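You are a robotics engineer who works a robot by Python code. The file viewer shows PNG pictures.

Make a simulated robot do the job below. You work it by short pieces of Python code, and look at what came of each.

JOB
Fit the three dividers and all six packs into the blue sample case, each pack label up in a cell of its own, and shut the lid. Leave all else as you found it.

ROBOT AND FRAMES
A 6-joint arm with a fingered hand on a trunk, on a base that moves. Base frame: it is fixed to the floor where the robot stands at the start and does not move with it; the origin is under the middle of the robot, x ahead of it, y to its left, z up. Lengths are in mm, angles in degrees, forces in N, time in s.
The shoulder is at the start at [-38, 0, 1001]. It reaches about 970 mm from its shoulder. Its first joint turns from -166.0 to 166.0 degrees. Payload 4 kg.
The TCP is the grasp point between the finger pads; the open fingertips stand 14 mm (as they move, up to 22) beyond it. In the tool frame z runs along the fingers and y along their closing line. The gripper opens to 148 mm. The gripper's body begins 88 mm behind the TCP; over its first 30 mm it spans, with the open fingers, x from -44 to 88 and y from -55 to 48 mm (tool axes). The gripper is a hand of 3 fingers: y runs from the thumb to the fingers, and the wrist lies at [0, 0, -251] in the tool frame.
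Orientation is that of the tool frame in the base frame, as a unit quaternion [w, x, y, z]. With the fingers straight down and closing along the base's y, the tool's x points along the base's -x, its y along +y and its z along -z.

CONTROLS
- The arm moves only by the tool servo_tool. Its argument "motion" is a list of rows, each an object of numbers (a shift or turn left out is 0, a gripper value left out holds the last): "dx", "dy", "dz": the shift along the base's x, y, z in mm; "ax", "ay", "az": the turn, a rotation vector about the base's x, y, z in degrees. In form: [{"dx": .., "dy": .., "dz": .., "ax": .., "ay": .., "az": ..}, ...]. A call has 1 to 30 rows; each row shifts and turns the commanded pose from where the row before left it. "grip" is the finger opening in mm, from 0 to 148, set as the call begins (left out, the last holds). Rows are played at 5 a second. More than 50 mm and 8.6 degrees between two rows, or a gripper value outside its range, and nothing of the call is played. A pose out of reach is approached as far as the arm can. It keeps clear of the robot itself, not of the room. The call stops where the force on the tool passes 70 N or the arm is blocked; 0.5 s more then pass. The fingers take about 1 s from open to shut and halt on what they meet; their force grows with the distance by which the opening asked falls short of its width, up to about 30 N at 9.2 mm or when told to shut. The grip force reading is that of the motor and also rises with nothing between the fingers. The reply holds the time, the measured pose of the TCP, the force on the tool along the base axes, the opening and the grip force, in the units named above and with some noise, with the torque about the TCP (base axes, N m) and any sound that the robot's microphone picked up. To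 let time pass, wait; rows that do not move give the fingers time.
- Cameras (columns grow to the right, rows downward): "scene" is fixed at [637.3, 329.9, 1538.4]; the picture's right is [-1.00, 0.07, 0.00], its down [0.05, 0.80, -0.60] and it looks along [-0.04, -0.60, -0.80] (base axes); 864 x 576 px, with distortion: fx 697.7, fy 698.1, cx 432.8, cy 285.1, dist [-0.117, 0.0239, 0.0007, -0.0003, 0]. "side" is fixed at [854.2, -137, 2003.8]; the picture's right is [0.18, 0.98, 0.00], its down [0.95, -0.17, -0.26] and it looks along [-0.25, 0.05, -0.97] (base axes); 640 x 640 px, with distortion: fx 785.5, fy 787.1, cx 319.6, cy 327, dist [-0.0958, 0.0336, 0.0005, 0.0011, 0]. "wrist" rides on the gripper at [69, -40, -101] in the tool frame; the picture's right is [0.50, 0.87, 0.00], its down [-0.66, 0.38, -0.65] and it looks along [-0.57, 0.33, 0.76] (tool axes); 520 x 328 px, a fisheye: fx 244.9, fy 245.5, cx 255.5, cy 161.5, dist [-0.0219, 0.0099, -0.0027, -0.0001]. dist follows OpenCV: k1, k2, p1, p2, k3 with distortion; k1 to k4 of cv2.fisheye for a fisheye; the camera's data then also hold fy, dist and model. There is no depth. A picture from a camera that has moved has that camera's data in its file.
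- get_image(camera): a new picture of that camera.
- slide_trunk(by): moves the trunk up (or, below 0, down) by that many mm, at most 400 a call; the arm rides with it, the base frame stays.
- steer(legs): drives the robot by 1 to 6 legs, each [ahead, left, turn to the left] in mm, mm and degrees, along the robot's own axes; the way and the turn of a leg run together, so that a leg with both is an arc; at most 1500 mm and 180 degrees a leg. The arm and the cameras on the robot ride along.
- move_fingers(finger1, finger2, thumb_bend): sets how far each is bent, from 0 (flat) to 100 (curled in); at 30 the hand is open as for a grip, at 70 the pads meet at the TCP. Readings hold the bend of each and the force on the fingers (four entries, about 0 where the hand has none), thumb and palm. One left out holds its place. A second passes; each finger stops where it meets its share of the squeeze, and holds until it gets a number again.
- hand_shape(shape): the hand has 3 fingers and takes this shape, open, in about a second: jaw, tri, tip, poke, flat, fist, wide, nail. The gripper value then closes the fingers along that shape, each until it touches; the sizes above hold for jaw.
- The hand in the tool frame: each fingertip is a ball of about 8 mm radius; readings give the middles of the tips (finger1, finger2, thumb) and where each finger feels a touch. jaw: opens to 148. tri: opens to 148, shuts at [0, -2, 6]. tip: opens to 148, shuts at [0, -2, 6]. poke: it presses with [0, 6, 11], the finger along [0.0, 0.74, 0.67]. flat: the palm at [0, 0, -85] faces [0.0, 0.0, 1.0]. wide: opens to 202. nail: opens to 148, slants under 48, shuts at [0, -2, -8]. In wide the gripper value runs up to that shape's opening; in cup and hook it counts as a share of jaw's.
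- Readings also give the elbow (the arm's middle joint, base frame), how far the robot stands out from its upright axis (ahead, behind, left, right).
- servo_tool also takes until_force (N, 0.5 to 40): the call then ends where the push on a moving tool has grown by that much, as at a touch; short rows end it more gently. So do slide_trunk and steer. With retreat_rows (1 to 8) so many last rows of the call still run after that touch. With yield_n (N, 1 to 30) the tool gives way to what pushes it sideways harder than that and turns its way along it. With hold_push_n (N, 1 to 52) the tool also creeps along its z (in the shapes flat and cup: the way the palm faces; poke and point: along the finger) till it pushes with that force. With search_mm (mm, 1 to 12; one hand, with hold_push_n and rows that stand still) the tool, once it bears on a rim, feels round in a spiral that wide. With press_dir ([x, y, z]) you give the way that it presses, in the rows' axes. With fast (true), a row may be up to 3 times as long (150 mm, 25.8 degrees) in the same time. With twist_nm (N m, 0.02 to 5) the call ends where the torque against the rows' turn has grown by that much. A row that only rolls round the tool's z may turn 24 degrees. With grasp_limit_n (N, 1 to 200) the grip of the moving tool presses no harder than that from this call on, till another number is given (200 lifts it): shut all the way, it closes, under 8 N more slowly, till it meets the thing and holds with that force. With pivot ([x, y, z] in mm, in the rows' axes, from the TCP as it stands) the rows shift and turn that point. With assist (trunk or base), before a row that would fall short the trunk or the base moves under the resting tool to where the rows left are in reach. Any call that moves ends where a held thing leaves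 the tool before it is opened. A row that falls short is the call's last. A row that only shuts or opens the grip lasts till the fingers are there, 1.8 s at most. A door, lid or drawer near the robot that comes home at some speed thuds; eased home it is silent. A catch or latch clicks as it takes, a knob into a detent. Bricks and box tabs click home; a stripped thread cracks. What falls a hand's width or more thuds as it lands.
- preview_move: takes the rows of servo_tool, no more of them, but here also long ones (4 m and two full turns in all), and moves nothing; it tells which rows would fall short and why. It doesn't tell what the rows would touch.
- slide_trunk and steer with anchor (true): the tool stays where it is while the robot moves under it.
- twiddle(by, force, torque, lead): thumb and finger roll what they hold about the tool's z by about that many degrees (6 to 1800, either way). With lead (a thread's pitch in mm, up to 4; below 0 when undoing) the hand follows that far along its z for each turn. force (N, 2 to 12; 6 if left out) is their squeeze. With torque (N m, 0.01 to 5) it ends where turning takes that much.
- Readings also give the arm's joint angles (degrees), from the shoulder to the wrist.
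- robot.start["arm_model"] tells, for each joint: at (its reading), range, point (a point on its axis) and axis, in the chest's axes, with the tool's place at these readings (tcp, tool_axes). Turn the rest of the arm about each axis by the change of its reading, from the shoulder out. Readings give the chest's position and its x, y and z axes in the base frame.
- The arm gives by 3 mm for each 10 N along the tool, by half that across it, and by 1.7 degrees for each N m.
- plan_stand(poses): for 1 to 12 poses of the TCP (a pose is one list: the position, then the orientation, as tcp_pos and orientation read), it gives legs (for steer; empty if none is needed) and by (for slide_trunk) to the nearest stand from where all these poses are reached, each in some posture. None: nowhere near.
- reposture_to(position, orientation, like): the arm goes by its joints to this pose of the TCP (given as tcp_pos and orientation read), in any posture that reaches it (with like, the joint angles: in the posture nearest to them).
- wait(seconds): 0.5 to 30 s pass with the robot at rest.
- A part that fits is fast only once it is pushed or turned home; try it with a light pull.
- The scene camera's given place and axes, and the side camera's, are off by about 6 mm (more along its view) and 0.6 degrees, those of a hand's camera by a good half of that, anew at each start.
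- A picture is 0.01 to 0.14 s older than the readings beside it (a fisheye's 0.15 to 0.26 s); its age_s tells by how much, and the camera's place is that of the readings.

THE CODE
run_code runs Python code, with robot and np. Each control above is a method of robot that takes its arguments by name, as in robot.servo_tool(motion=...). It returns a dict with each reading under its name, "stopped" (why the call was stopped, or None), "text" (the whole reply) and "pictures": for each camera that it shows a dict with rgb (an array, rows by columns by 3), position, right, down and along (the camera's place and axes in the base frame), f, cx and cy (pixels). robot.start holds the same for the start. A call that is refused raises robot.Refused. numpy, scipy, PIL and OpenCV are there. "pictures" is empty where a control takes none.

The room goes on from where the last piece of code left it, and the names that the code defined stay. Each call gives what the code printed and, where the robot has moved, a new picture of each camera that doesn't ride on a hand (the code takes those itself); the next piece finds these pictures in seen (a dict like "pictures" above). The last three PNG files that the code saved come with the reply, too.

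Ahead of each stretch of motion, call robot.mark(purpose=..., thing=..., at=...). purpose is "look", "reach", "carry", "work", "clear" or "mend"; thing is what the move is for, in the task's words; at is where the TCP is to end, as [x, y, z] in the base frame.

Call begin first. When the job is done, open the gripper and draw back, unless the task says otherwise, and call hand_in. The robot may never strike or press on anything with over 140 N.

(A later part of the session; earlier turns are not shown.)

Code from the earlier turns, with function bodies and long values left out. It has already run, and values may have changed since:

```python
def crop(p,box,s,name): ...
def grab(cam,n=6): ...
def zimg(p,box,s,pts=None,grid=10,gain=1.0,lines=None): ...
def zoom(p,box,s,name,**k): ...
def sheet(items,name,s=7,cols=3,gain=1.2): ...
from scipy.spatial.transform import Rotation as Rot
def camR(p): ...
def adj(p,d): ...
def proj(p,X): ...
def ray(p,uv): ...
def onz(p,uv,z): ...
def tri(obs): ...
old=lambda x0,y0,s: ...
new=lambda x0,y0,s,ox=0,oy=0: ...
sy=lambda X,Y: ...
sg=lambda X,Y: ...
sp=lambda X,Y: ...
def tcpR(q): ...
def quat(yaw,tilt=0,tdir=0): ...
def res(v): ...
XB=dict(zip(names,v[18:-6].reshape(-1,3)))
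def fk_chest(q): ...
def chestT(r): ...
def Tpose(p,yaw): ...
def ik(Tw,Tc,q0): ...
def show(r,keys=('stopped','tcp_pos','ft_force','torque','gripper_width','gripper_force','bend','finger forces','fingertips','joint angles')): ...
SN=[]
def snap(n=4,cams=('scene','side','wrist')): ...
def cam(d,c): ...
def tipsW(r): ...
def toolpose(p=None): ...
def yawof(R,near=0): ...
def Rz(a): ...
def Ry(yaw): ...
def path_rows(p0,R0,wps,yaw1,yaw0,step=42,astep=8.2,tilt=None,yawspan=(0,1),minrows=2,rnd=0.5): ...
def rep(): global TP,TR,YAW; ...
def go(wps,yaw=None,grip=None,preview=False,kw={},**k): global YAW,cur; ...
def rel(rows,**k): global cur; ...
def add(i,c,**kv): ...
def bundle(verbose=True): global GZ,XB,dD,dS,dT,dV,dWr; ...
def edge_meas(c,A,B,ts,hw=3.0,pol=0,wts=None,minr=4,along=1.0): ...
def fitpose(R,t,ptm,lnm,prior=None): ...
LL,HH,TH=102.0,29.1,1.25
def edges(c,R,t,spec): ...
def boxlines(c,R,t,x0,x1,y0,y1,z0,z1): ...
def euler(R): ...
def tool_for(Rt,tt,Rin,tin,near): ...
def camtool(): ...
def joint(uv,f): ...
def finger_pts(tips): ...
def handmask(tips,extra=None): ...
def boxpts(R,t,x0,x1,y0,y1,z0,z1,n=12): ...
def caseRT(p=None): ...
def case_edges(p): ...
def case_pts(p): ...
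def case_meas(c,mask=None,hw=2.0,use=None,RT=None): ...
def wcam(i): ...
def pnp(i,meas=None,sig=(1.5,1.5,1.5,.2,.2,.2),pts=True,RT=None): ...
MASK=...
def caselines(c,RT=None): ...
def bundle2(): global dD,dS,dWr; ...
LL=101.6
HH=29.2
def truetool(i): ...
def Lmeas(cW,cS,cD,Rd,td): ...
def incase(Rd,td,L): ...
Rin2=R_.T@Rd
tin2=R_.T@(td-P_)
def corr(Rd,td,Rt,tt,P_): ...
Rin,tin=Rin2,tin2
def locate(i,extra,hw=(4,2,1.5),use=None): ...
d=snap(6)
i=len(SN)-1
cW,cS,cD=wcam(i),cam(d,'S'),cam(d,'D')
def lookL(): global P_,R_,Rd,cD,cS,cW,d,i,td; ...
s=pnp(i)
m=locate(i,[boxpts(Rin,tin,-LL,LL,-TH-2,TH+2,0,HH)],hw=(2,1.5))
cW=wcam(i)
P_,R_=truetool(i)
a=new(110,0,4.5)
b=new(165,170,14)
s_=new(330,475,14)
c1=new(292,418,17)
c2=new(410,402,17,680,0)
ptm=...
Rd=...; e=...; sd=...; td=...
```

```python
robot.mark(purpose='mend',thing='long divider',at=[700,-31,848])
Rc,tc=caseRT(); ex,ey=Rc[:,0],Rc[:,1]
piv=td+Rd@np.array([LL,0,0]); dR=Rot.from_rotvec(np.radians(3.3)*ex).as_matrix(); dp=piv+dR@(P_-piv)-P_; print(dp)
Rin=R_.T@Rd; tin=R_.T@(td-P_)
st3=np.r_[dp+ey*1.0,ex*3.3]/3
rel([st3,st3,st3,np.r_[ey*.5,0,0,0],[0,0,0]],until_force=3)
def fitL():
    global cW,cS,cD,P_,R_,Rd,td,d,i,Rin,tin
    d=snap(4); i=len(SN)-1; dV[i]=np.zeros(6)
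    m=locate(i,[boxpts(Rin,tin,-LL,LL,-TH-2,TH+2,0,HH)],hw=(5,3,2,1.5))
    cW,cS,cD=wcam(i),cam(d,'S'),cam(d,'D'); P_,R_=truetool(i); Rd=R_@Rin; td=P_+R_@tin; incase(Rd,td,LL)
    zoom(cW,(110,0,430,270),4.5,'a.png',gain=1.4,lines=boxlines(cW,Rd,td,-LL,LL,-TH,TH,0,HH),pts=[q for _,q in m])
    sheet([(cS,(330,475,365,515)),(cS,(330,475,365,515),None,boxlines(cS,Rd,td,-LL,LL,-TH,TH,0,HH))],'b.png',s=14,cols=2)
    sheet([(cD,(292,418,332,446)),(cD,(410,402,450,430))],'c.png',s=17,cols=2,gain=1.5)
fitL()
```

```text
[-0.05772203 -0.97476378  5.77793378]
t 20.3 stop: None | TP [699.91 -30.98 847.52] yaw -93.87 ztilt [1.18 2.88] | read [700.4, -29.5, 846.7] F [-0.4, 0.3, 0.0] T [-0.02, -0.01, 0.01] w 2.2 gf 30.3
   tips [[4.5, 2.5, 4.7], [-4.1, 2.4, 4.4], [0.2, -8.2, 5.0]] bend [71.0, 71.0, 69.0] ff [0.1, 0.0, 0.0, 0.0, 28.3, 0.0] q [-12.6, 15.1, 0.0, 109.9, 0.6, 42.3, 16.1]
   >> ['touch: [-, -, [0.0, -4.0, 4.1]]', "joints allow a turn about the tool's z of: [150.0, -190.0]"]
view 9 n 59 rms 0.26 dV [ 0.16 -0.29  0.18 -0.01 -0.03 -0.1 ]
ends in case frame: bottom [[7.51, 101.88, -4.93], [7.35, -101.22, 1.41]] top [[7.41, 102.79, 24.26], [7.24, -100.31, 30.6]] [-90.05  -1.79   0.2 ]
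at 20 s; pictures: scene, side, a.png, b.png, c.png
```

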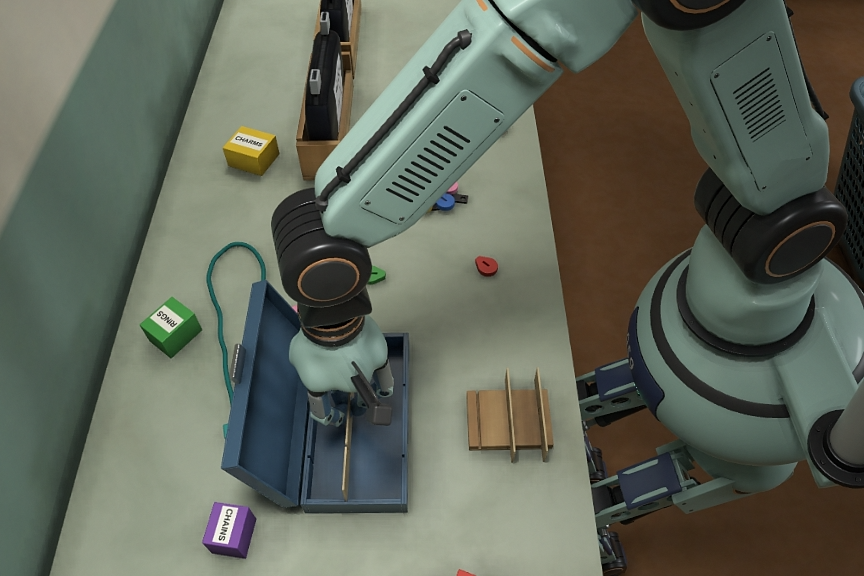

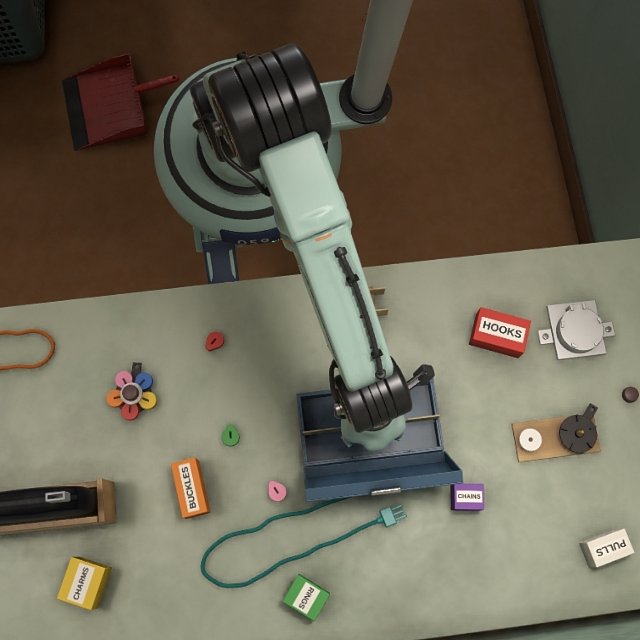

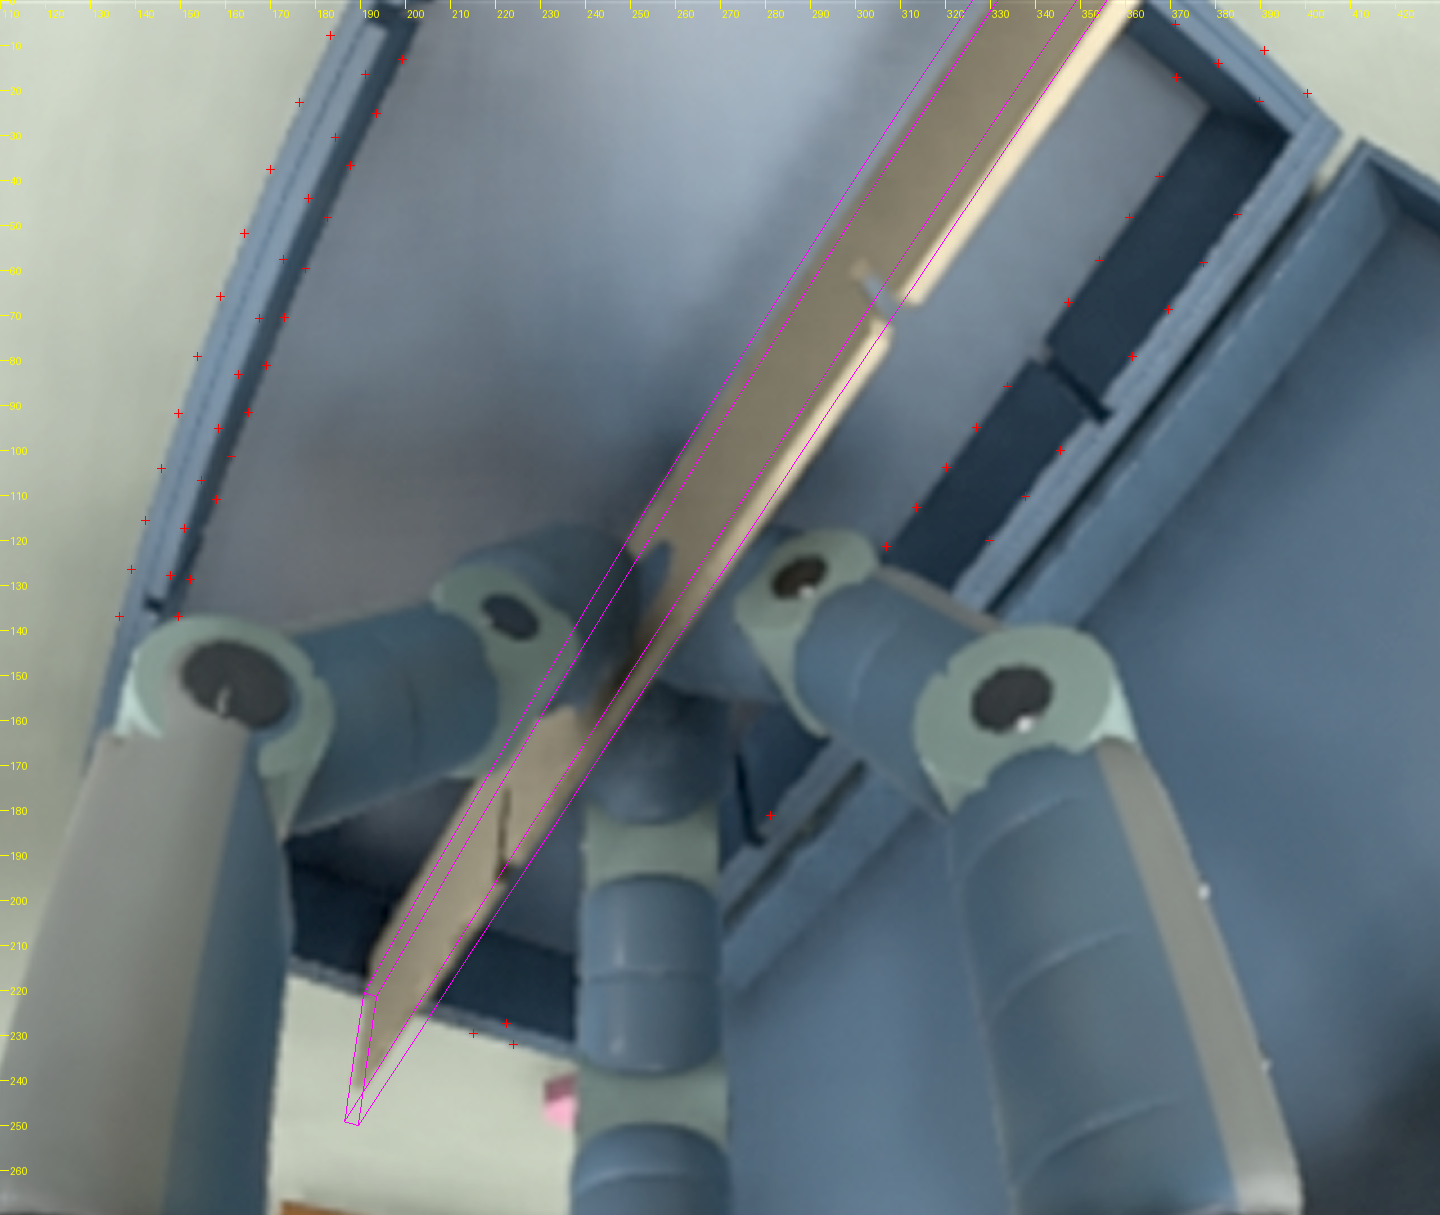

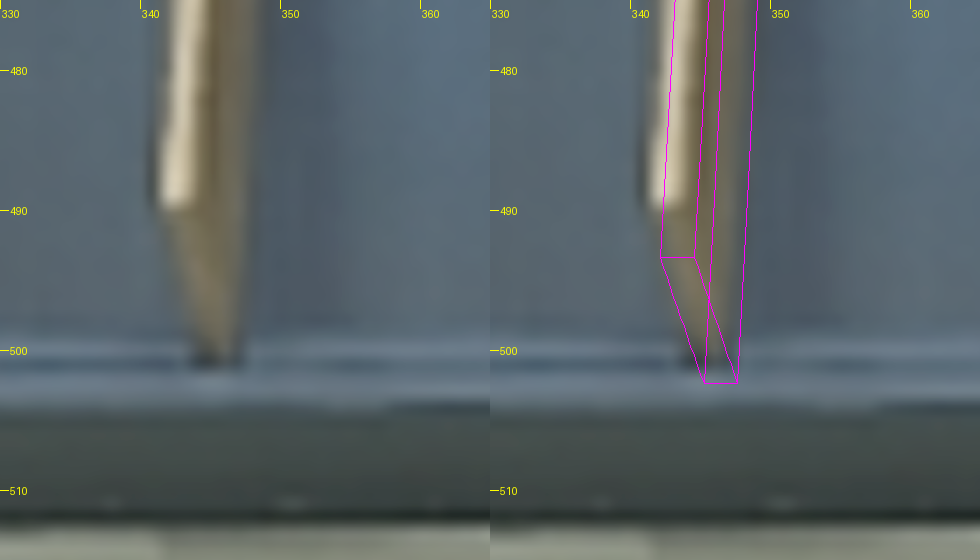

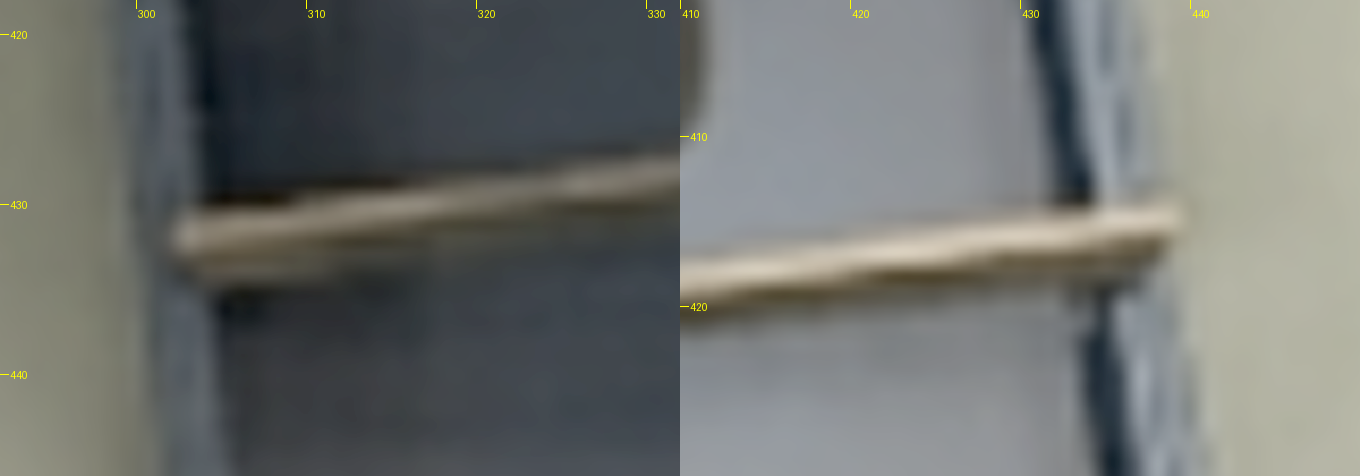

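```python
Rin,tin=Rin2,tin2
Rd=R_@Rin; td=P_+R_@tin; incase(Rd,td,LL)
a=new(110,0,4.5); s_=new(330,475,14); c1=new(292,418,17); c2=new(410,402,17,680,0)
ptm=[(cS,s_(173,207),(-LL,0,HH),.35),(cD,c2(1186,218),(-LL,0,HH),.5),(cD,c1(172,238),(LL,0,HH),.5),(cW,a(894,313),(-51.9,0,HH),.7)]
for it in range(2):
    ln=Lmeas(cW,cS,cD,Rd,td); Rd,td,e,sd=fitpose(Rd,td,ptm,ln)
print(e[:8].round(1),sd.round(2)); incase(Rd,td,LL); print((R_.T@(td-P_)).round(2),(R_.T@Rd).round(3))
m=case_meas(cW,MASK[i],hw=1.5)
sheet([(cW,(165,180,245,255),None,boxlines(cW,Rd,td,-LL,LL,-TH,TH,0,HH)),(cW,(340,0,420,75),[q for _,q in m],caselines(cW))],'a.png',s=9,cols=2,gain=1.6)
```

```text
ends in case frame: bottom [[7.64, 103.41, 3.92], [7.11, -99.45, -7.76]] top [[7.62, 101.74, 33.07], [7.09, -101.13, 21.39]] [-90.15   3.29   0.03]
[ 0.3  0.1  0.3  0.   0.7 -1.2  1.1  0.5] [0.32 0.1  0.3  0.18 0.23 0.07]
ends in case frame: bottom [[7.6, 102.93, 2.33], [7.19, -100.09, -6.01]] top [[7.58, 101.74, 31.51], [7.17, -101.29, 23.17]] [-90.12   2.35   0.04]
[ 1.57 -2.4  22.6 ] [[-1.     0.005  0.01 ]
 [ 0.006  1.     0.016]
 [-0.01   0.016 -1.   ]]
at 20 s; pictures: a.png
```

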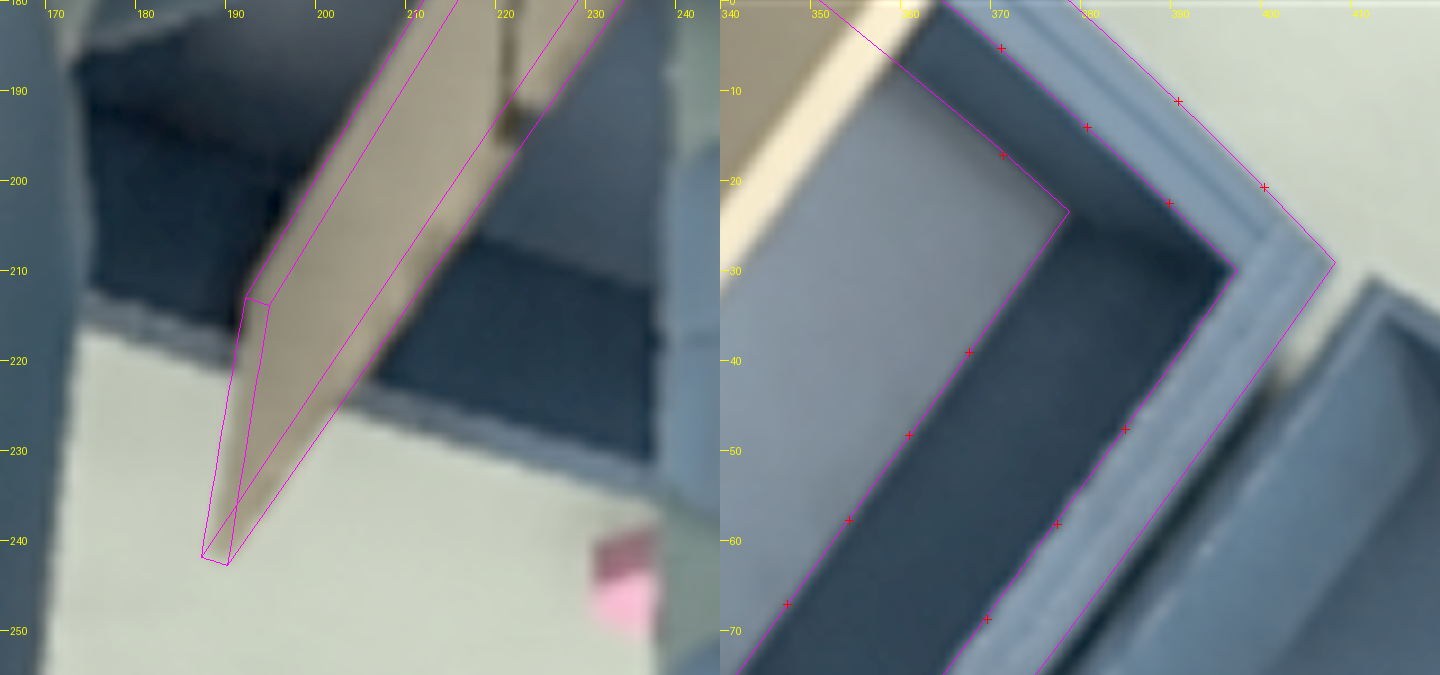

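```python
robot.mark(purpose='carry',thing='long divider',at=[700,-32,826])
rel([np.r_[-ey*1.2,0,0,0],np.r_[ey*.2+[0,0,-1.5],-ex*.9],np.r_[ey*.2+[0,0,-2],-ex*1.0],np.r_[ey*.2+[0,0,-2.5],-ex*1.0],[0,0,-3],[0,0,0]],until_force=3)
fitL()
```

```text
t 21.7 stop: None | TP [700.62 -31.23 838.95] yaw -93.79 ztilt [0.96 0.32] | read [700.3, -31.3, 839.2] F [1.0, -0.2, 0.3] T [-0.05, -0.06, -0.02] w 2.2 gf 29.6
   tips [[4.5, 2.5, 4.7], [-4.1, 2.4, 4.4], [0.2, -8.2, 5.0]] bend [71.0, 71.0, 69.0] ff [0.0, 0.0, 0.0, 0.0, 28.4, 0.0] q [-14.0, 16.4, 0.0, 109.5, -3.7, 42.3, 20.6]
   >> ['touch: [-, -, [0.2, -4.0, 4.5]]', "joints allow a turn about the tool's z of: [150.0, -190.0]"]
view 10 n 59 rms 0.45 dV [-0.2  -0.21 -0.2  -0.04 -0.1  -0.09]
ends in case frame: bottom [[7.75, 102.17, -9.06], [7.32, -101.01, -11.43]] top [[7.78, 101.83, 20.14], [7.36, -101.35, 17.76]] [-90.12   0.67  -0.06]
at 22 s; pictures: scene, side, a.png, b.png, c.png
```

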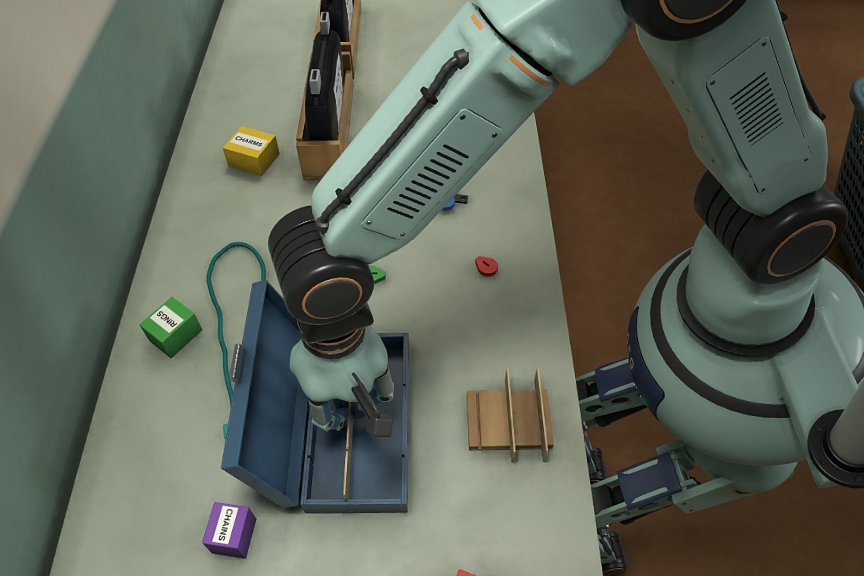

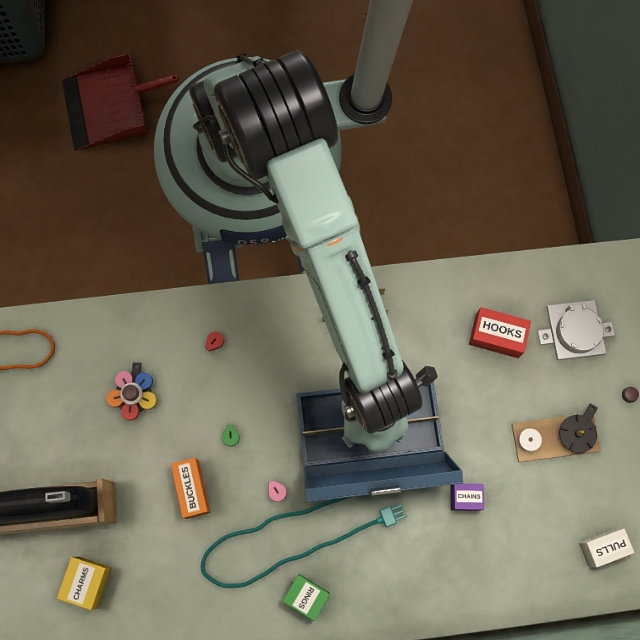

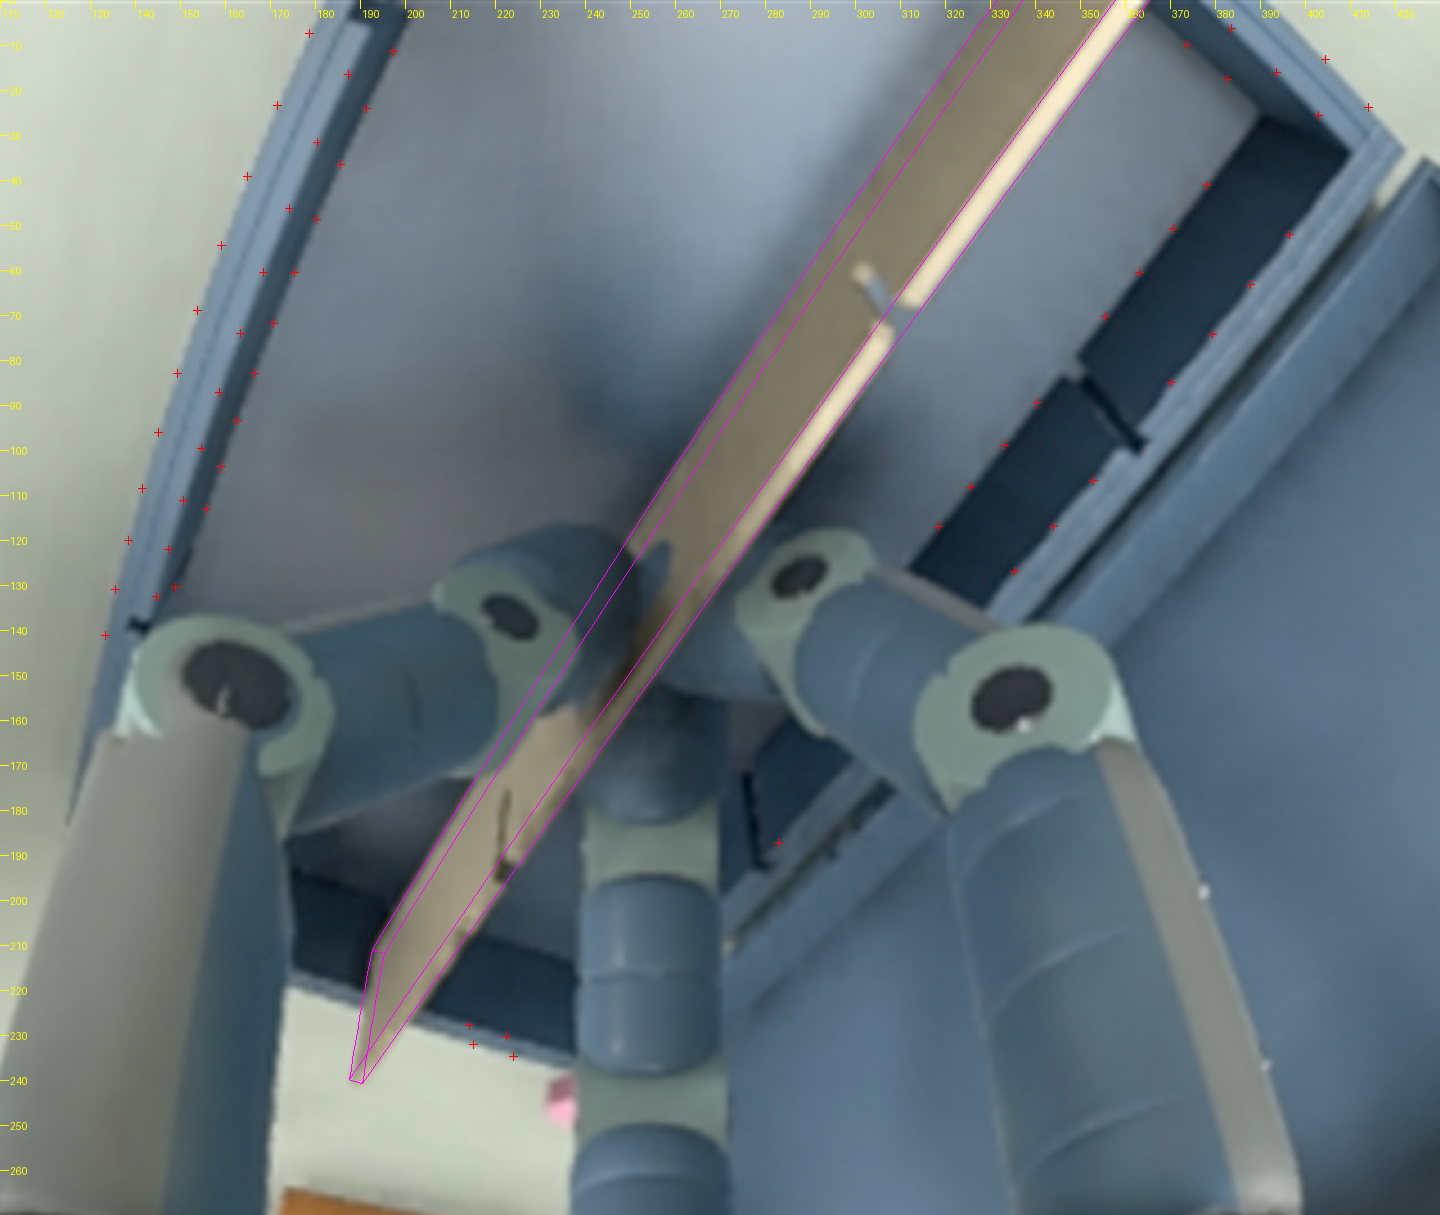

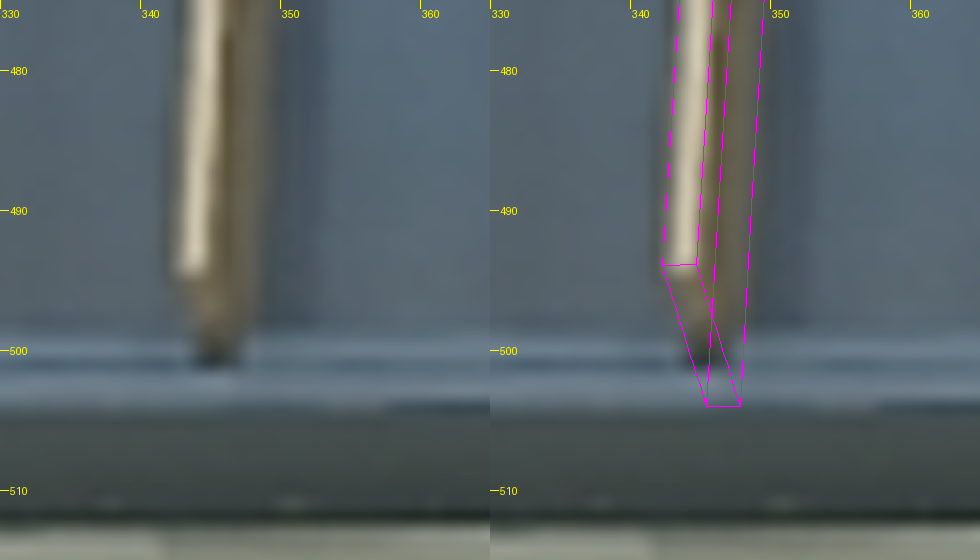

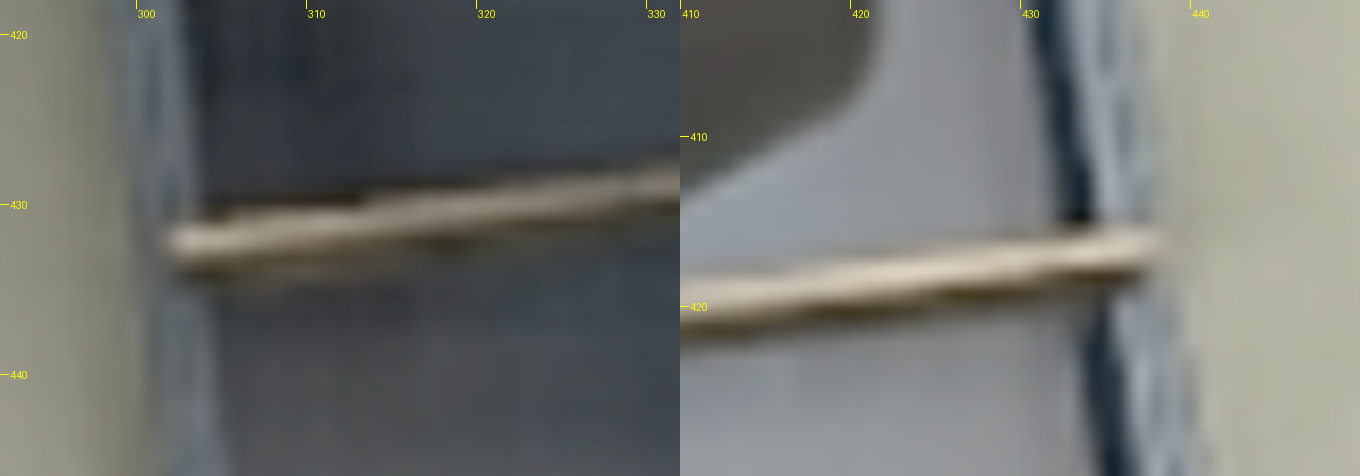

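```python
rel([[0,0,-4],[0,0,-4],[0,0,-3],[0,0,-2],[0,0,-2],[0,0,-2],[0,0,-1.5]],until_force=6)
fitL()
```

```text
t 23.4 stop: stopped in row 6: the force on the tool changed by as much as was asked; the commanded pose now lies on the row's line, as far along as the tool got | TP [700.42 -29.48 826.39] yaw -93.76 ztilt [1.05 0.34] | read [700.9, -30.2, 826.5] F [0.2, 0.1, 1.5] T [-0.01, 0.0, 0.01] w 2.3 gf 29.9
   tips [[4.5, 2.5, 4.7], [-4.1, 2.4, 4.4], [0.2, -8.2, 5.0]] bend [71.0, 71.0, 69.0] ff [0.1, 0.0, 0.0, 0.0, 28.9, 0.0] q [-13.9, 17.6, 0.0, 109.9, -3.8, 40.6, 20.6]
   >> ['touch: [-, -, [-0.6, -4.0, 5.0]]', "joints allow a turn about the tool's z of: [150.0, -190.0]", "stopped in row 6: the force on the tool changed by as much as was asked; the commanded pose now lies on the row's line, as far along as the tool got"]
view 11 n 59 rms 0.28 dV [-0.56  0.91  0.75 -0.07 -0.19 -0.1 ]
ends in case frame: bottom [[7.77, 102.31, -21.64], [7.26, -100.88, -23.9]] top [[7.78, 101.98, 7.55], [7.27, -101.2, 5.3]] [-90.14   0.64  -0.02]
at 23 s; pictures: scene, side, a.png, b.png, c.png
```

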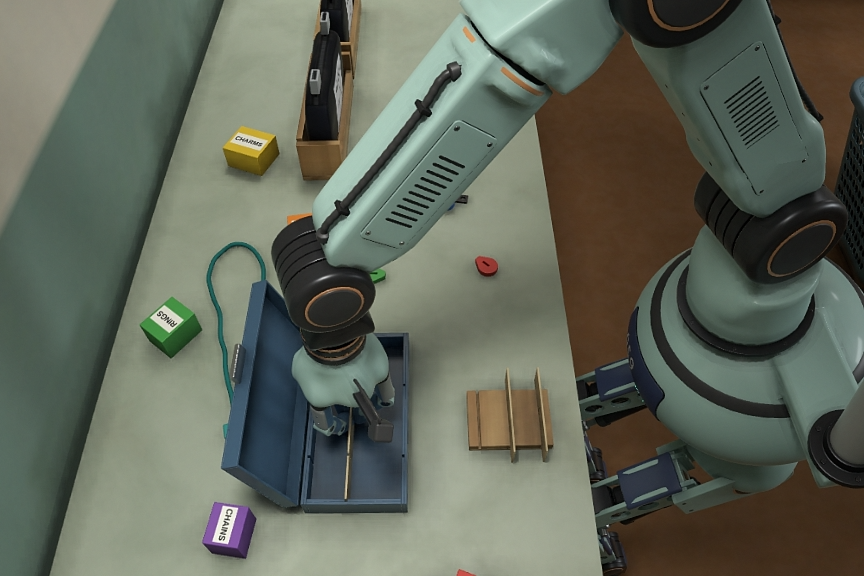

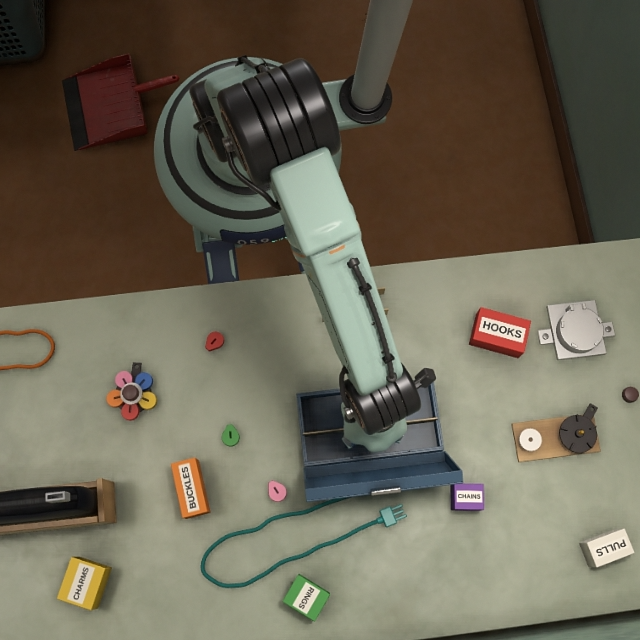

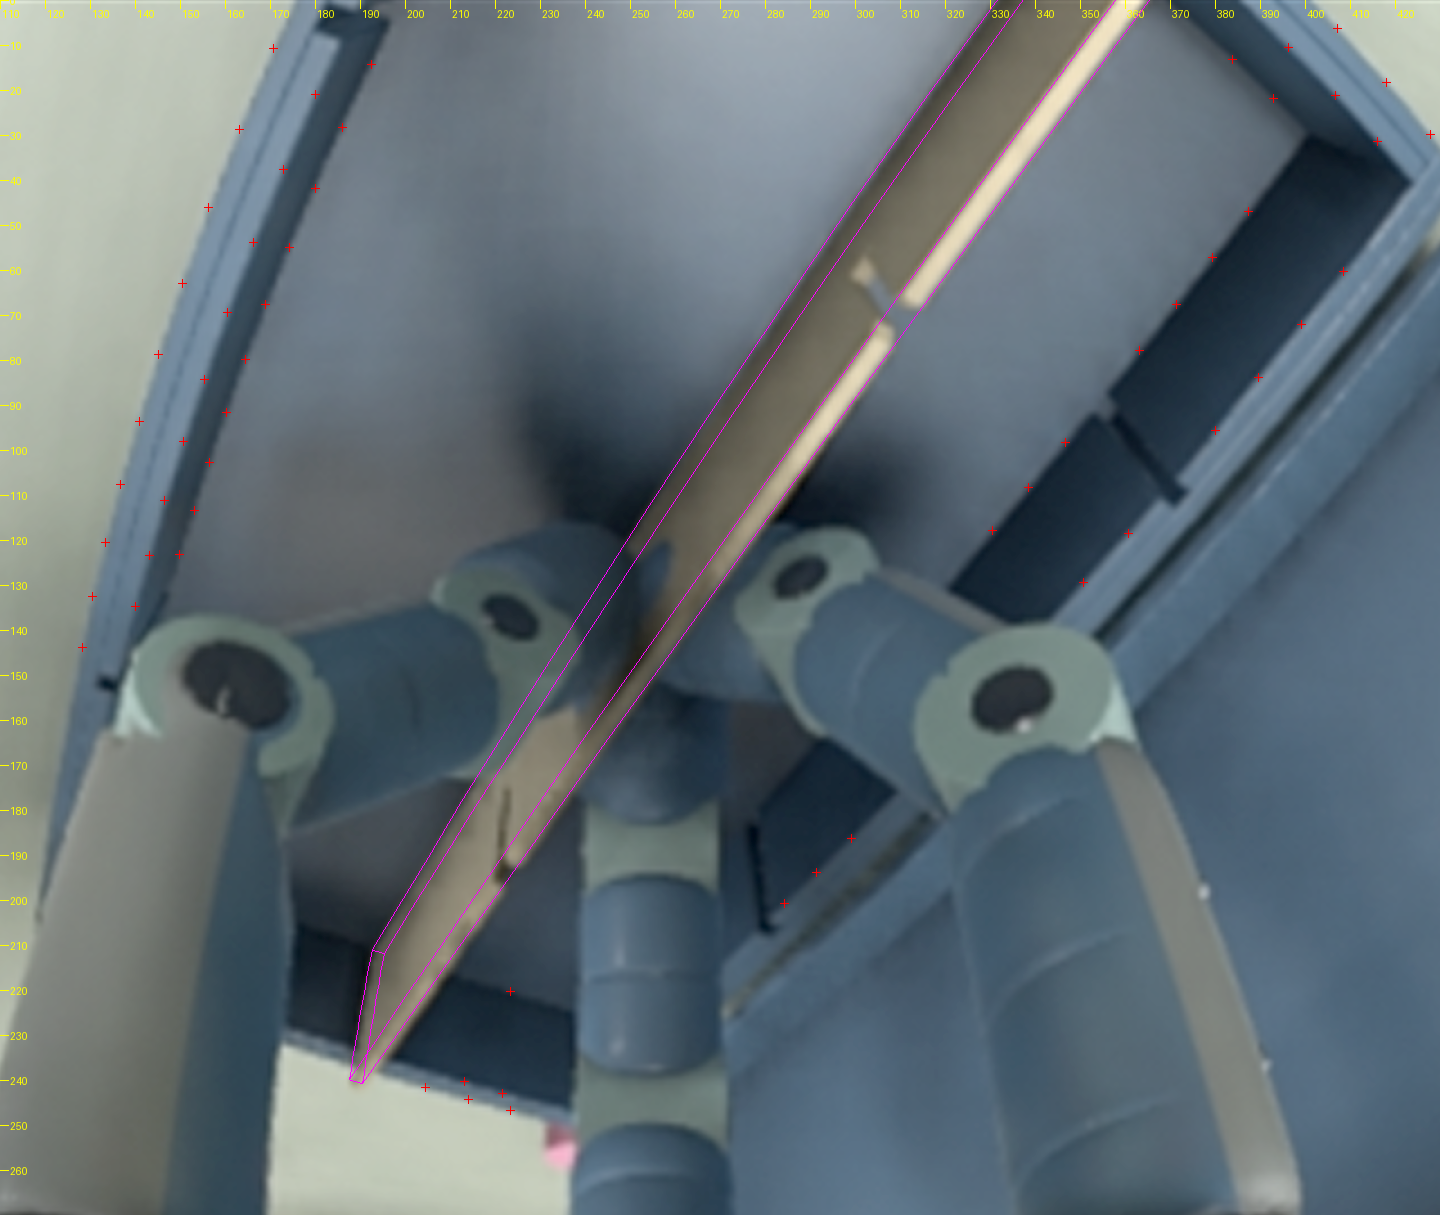

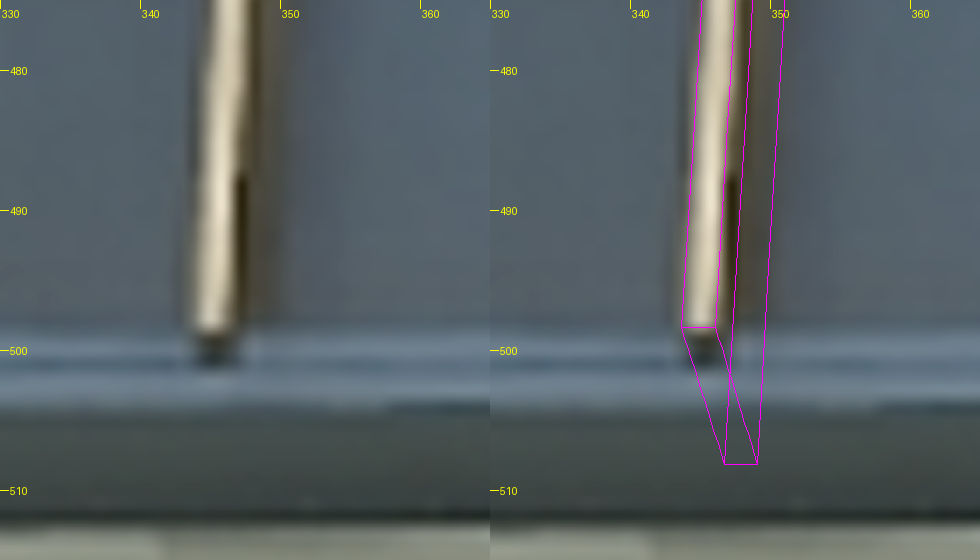

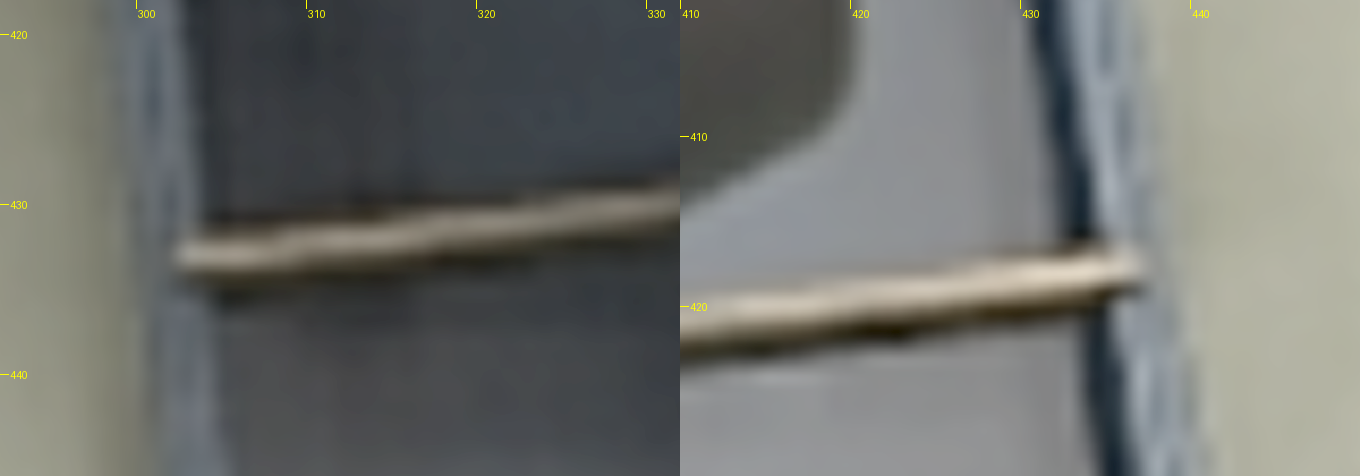

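```python
robot.mark(purpose='clear',thing='long divider',at=[700,-30,880])
rel([[0,0,0],[0,0,0]],grip=18)
Bm=(XB['B_m']+XB['B_p'])/2; yB=-93.3
gB=Bm+Ry(yB)@np.array([23,2.3,0]); gB[2]=829.3
preB=gB+[0,0,28]
print(gB)
go([TP+[0,0,55],[preB[0]+10,preB[1],882],preB],yaw=yB,preview=True)
robot.mark(purpose='reach',thing='first short divider',at=[float(x) for x in preB])
go([TP+[0,0,55],[preB[0]+10,preB[1],882],preB],yaw=yB)
d=snap(5); i=len(SN)-1; dV[i]=np.zeros(6); cW=wcam(i)
LS=51.6; RB=Rz(86.72); tB=np.array([Bm[0],Bm[1],831.2-HH])
zoom(cW,(100,0,440,290),4.2,'a.png',gain=1.4,lines=boxlines(cW,RB,tB,-LS,LS,-TH,TH,0,HH)+caselines(cW))
zoom(d['S'],(290,320,425,520),6,'b.png',gain=1.4)
```

```text
t 24.8 stop: None | TP [700.41 -29.48 826.08] yaw -93.76 ztilt [1.04 0.34] | read [700.9, -30.2, 826.1] F [-0.06, -0.06, 0.8] T [0.04, -0.03, 0.01] w 17.9 gf 0.1
   tips [[15.2, 8.8, 6.3], [-14.2, 8.7, 6.4], [0.5, -17.4, 6.3]] bend [65.0, 65.0, 65.0] ff [0.0, 0.0, 0.1, 0.0, 0.1, 0.0] q [-13.9, 17.6, 0.0, 109.9, -3.8, 40.6, 20.6]
   >> ["joints allow a turn about the tool's z of: [150.0, -190.0]"]
[489.81614521   5.86860788 829.3       ]
8 every row is in reach
fingertips at the last pose, as now bent (base frame): [[500.0, 20.0, 852.0], [498.0, -9.0, 852.0], [473.0, 6.0, 852.0]]
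t 26.8 stop: None | TP [488.24   5.21 859.02] yaw -93.44 ztilt [ 0.27 -0.23] | read [488.2, 5.9, 858.8] F [-0.3, -0.6, -0.6] T [-0.04, 0.0, -0.01] w 18.6 gf 0.1
   tips [[15.2, 8.8, 6.3], [-14.3, 8.7, 6.1], [0.5, -17.4, 6.3]] bend [65.0, 65.0, 65.0] ff [0.0, 0.0, 0.1, 0.1, 0.1, 0.1] q [-33.4, -6.2, 0.0, 142.0, -11.1, 35.1, 45.6]
   >> ["joints allow a turn about the tool's z of: [120.0, -210.0]"]
at 27 s; pictures: scene, side, a.png, b.png
```

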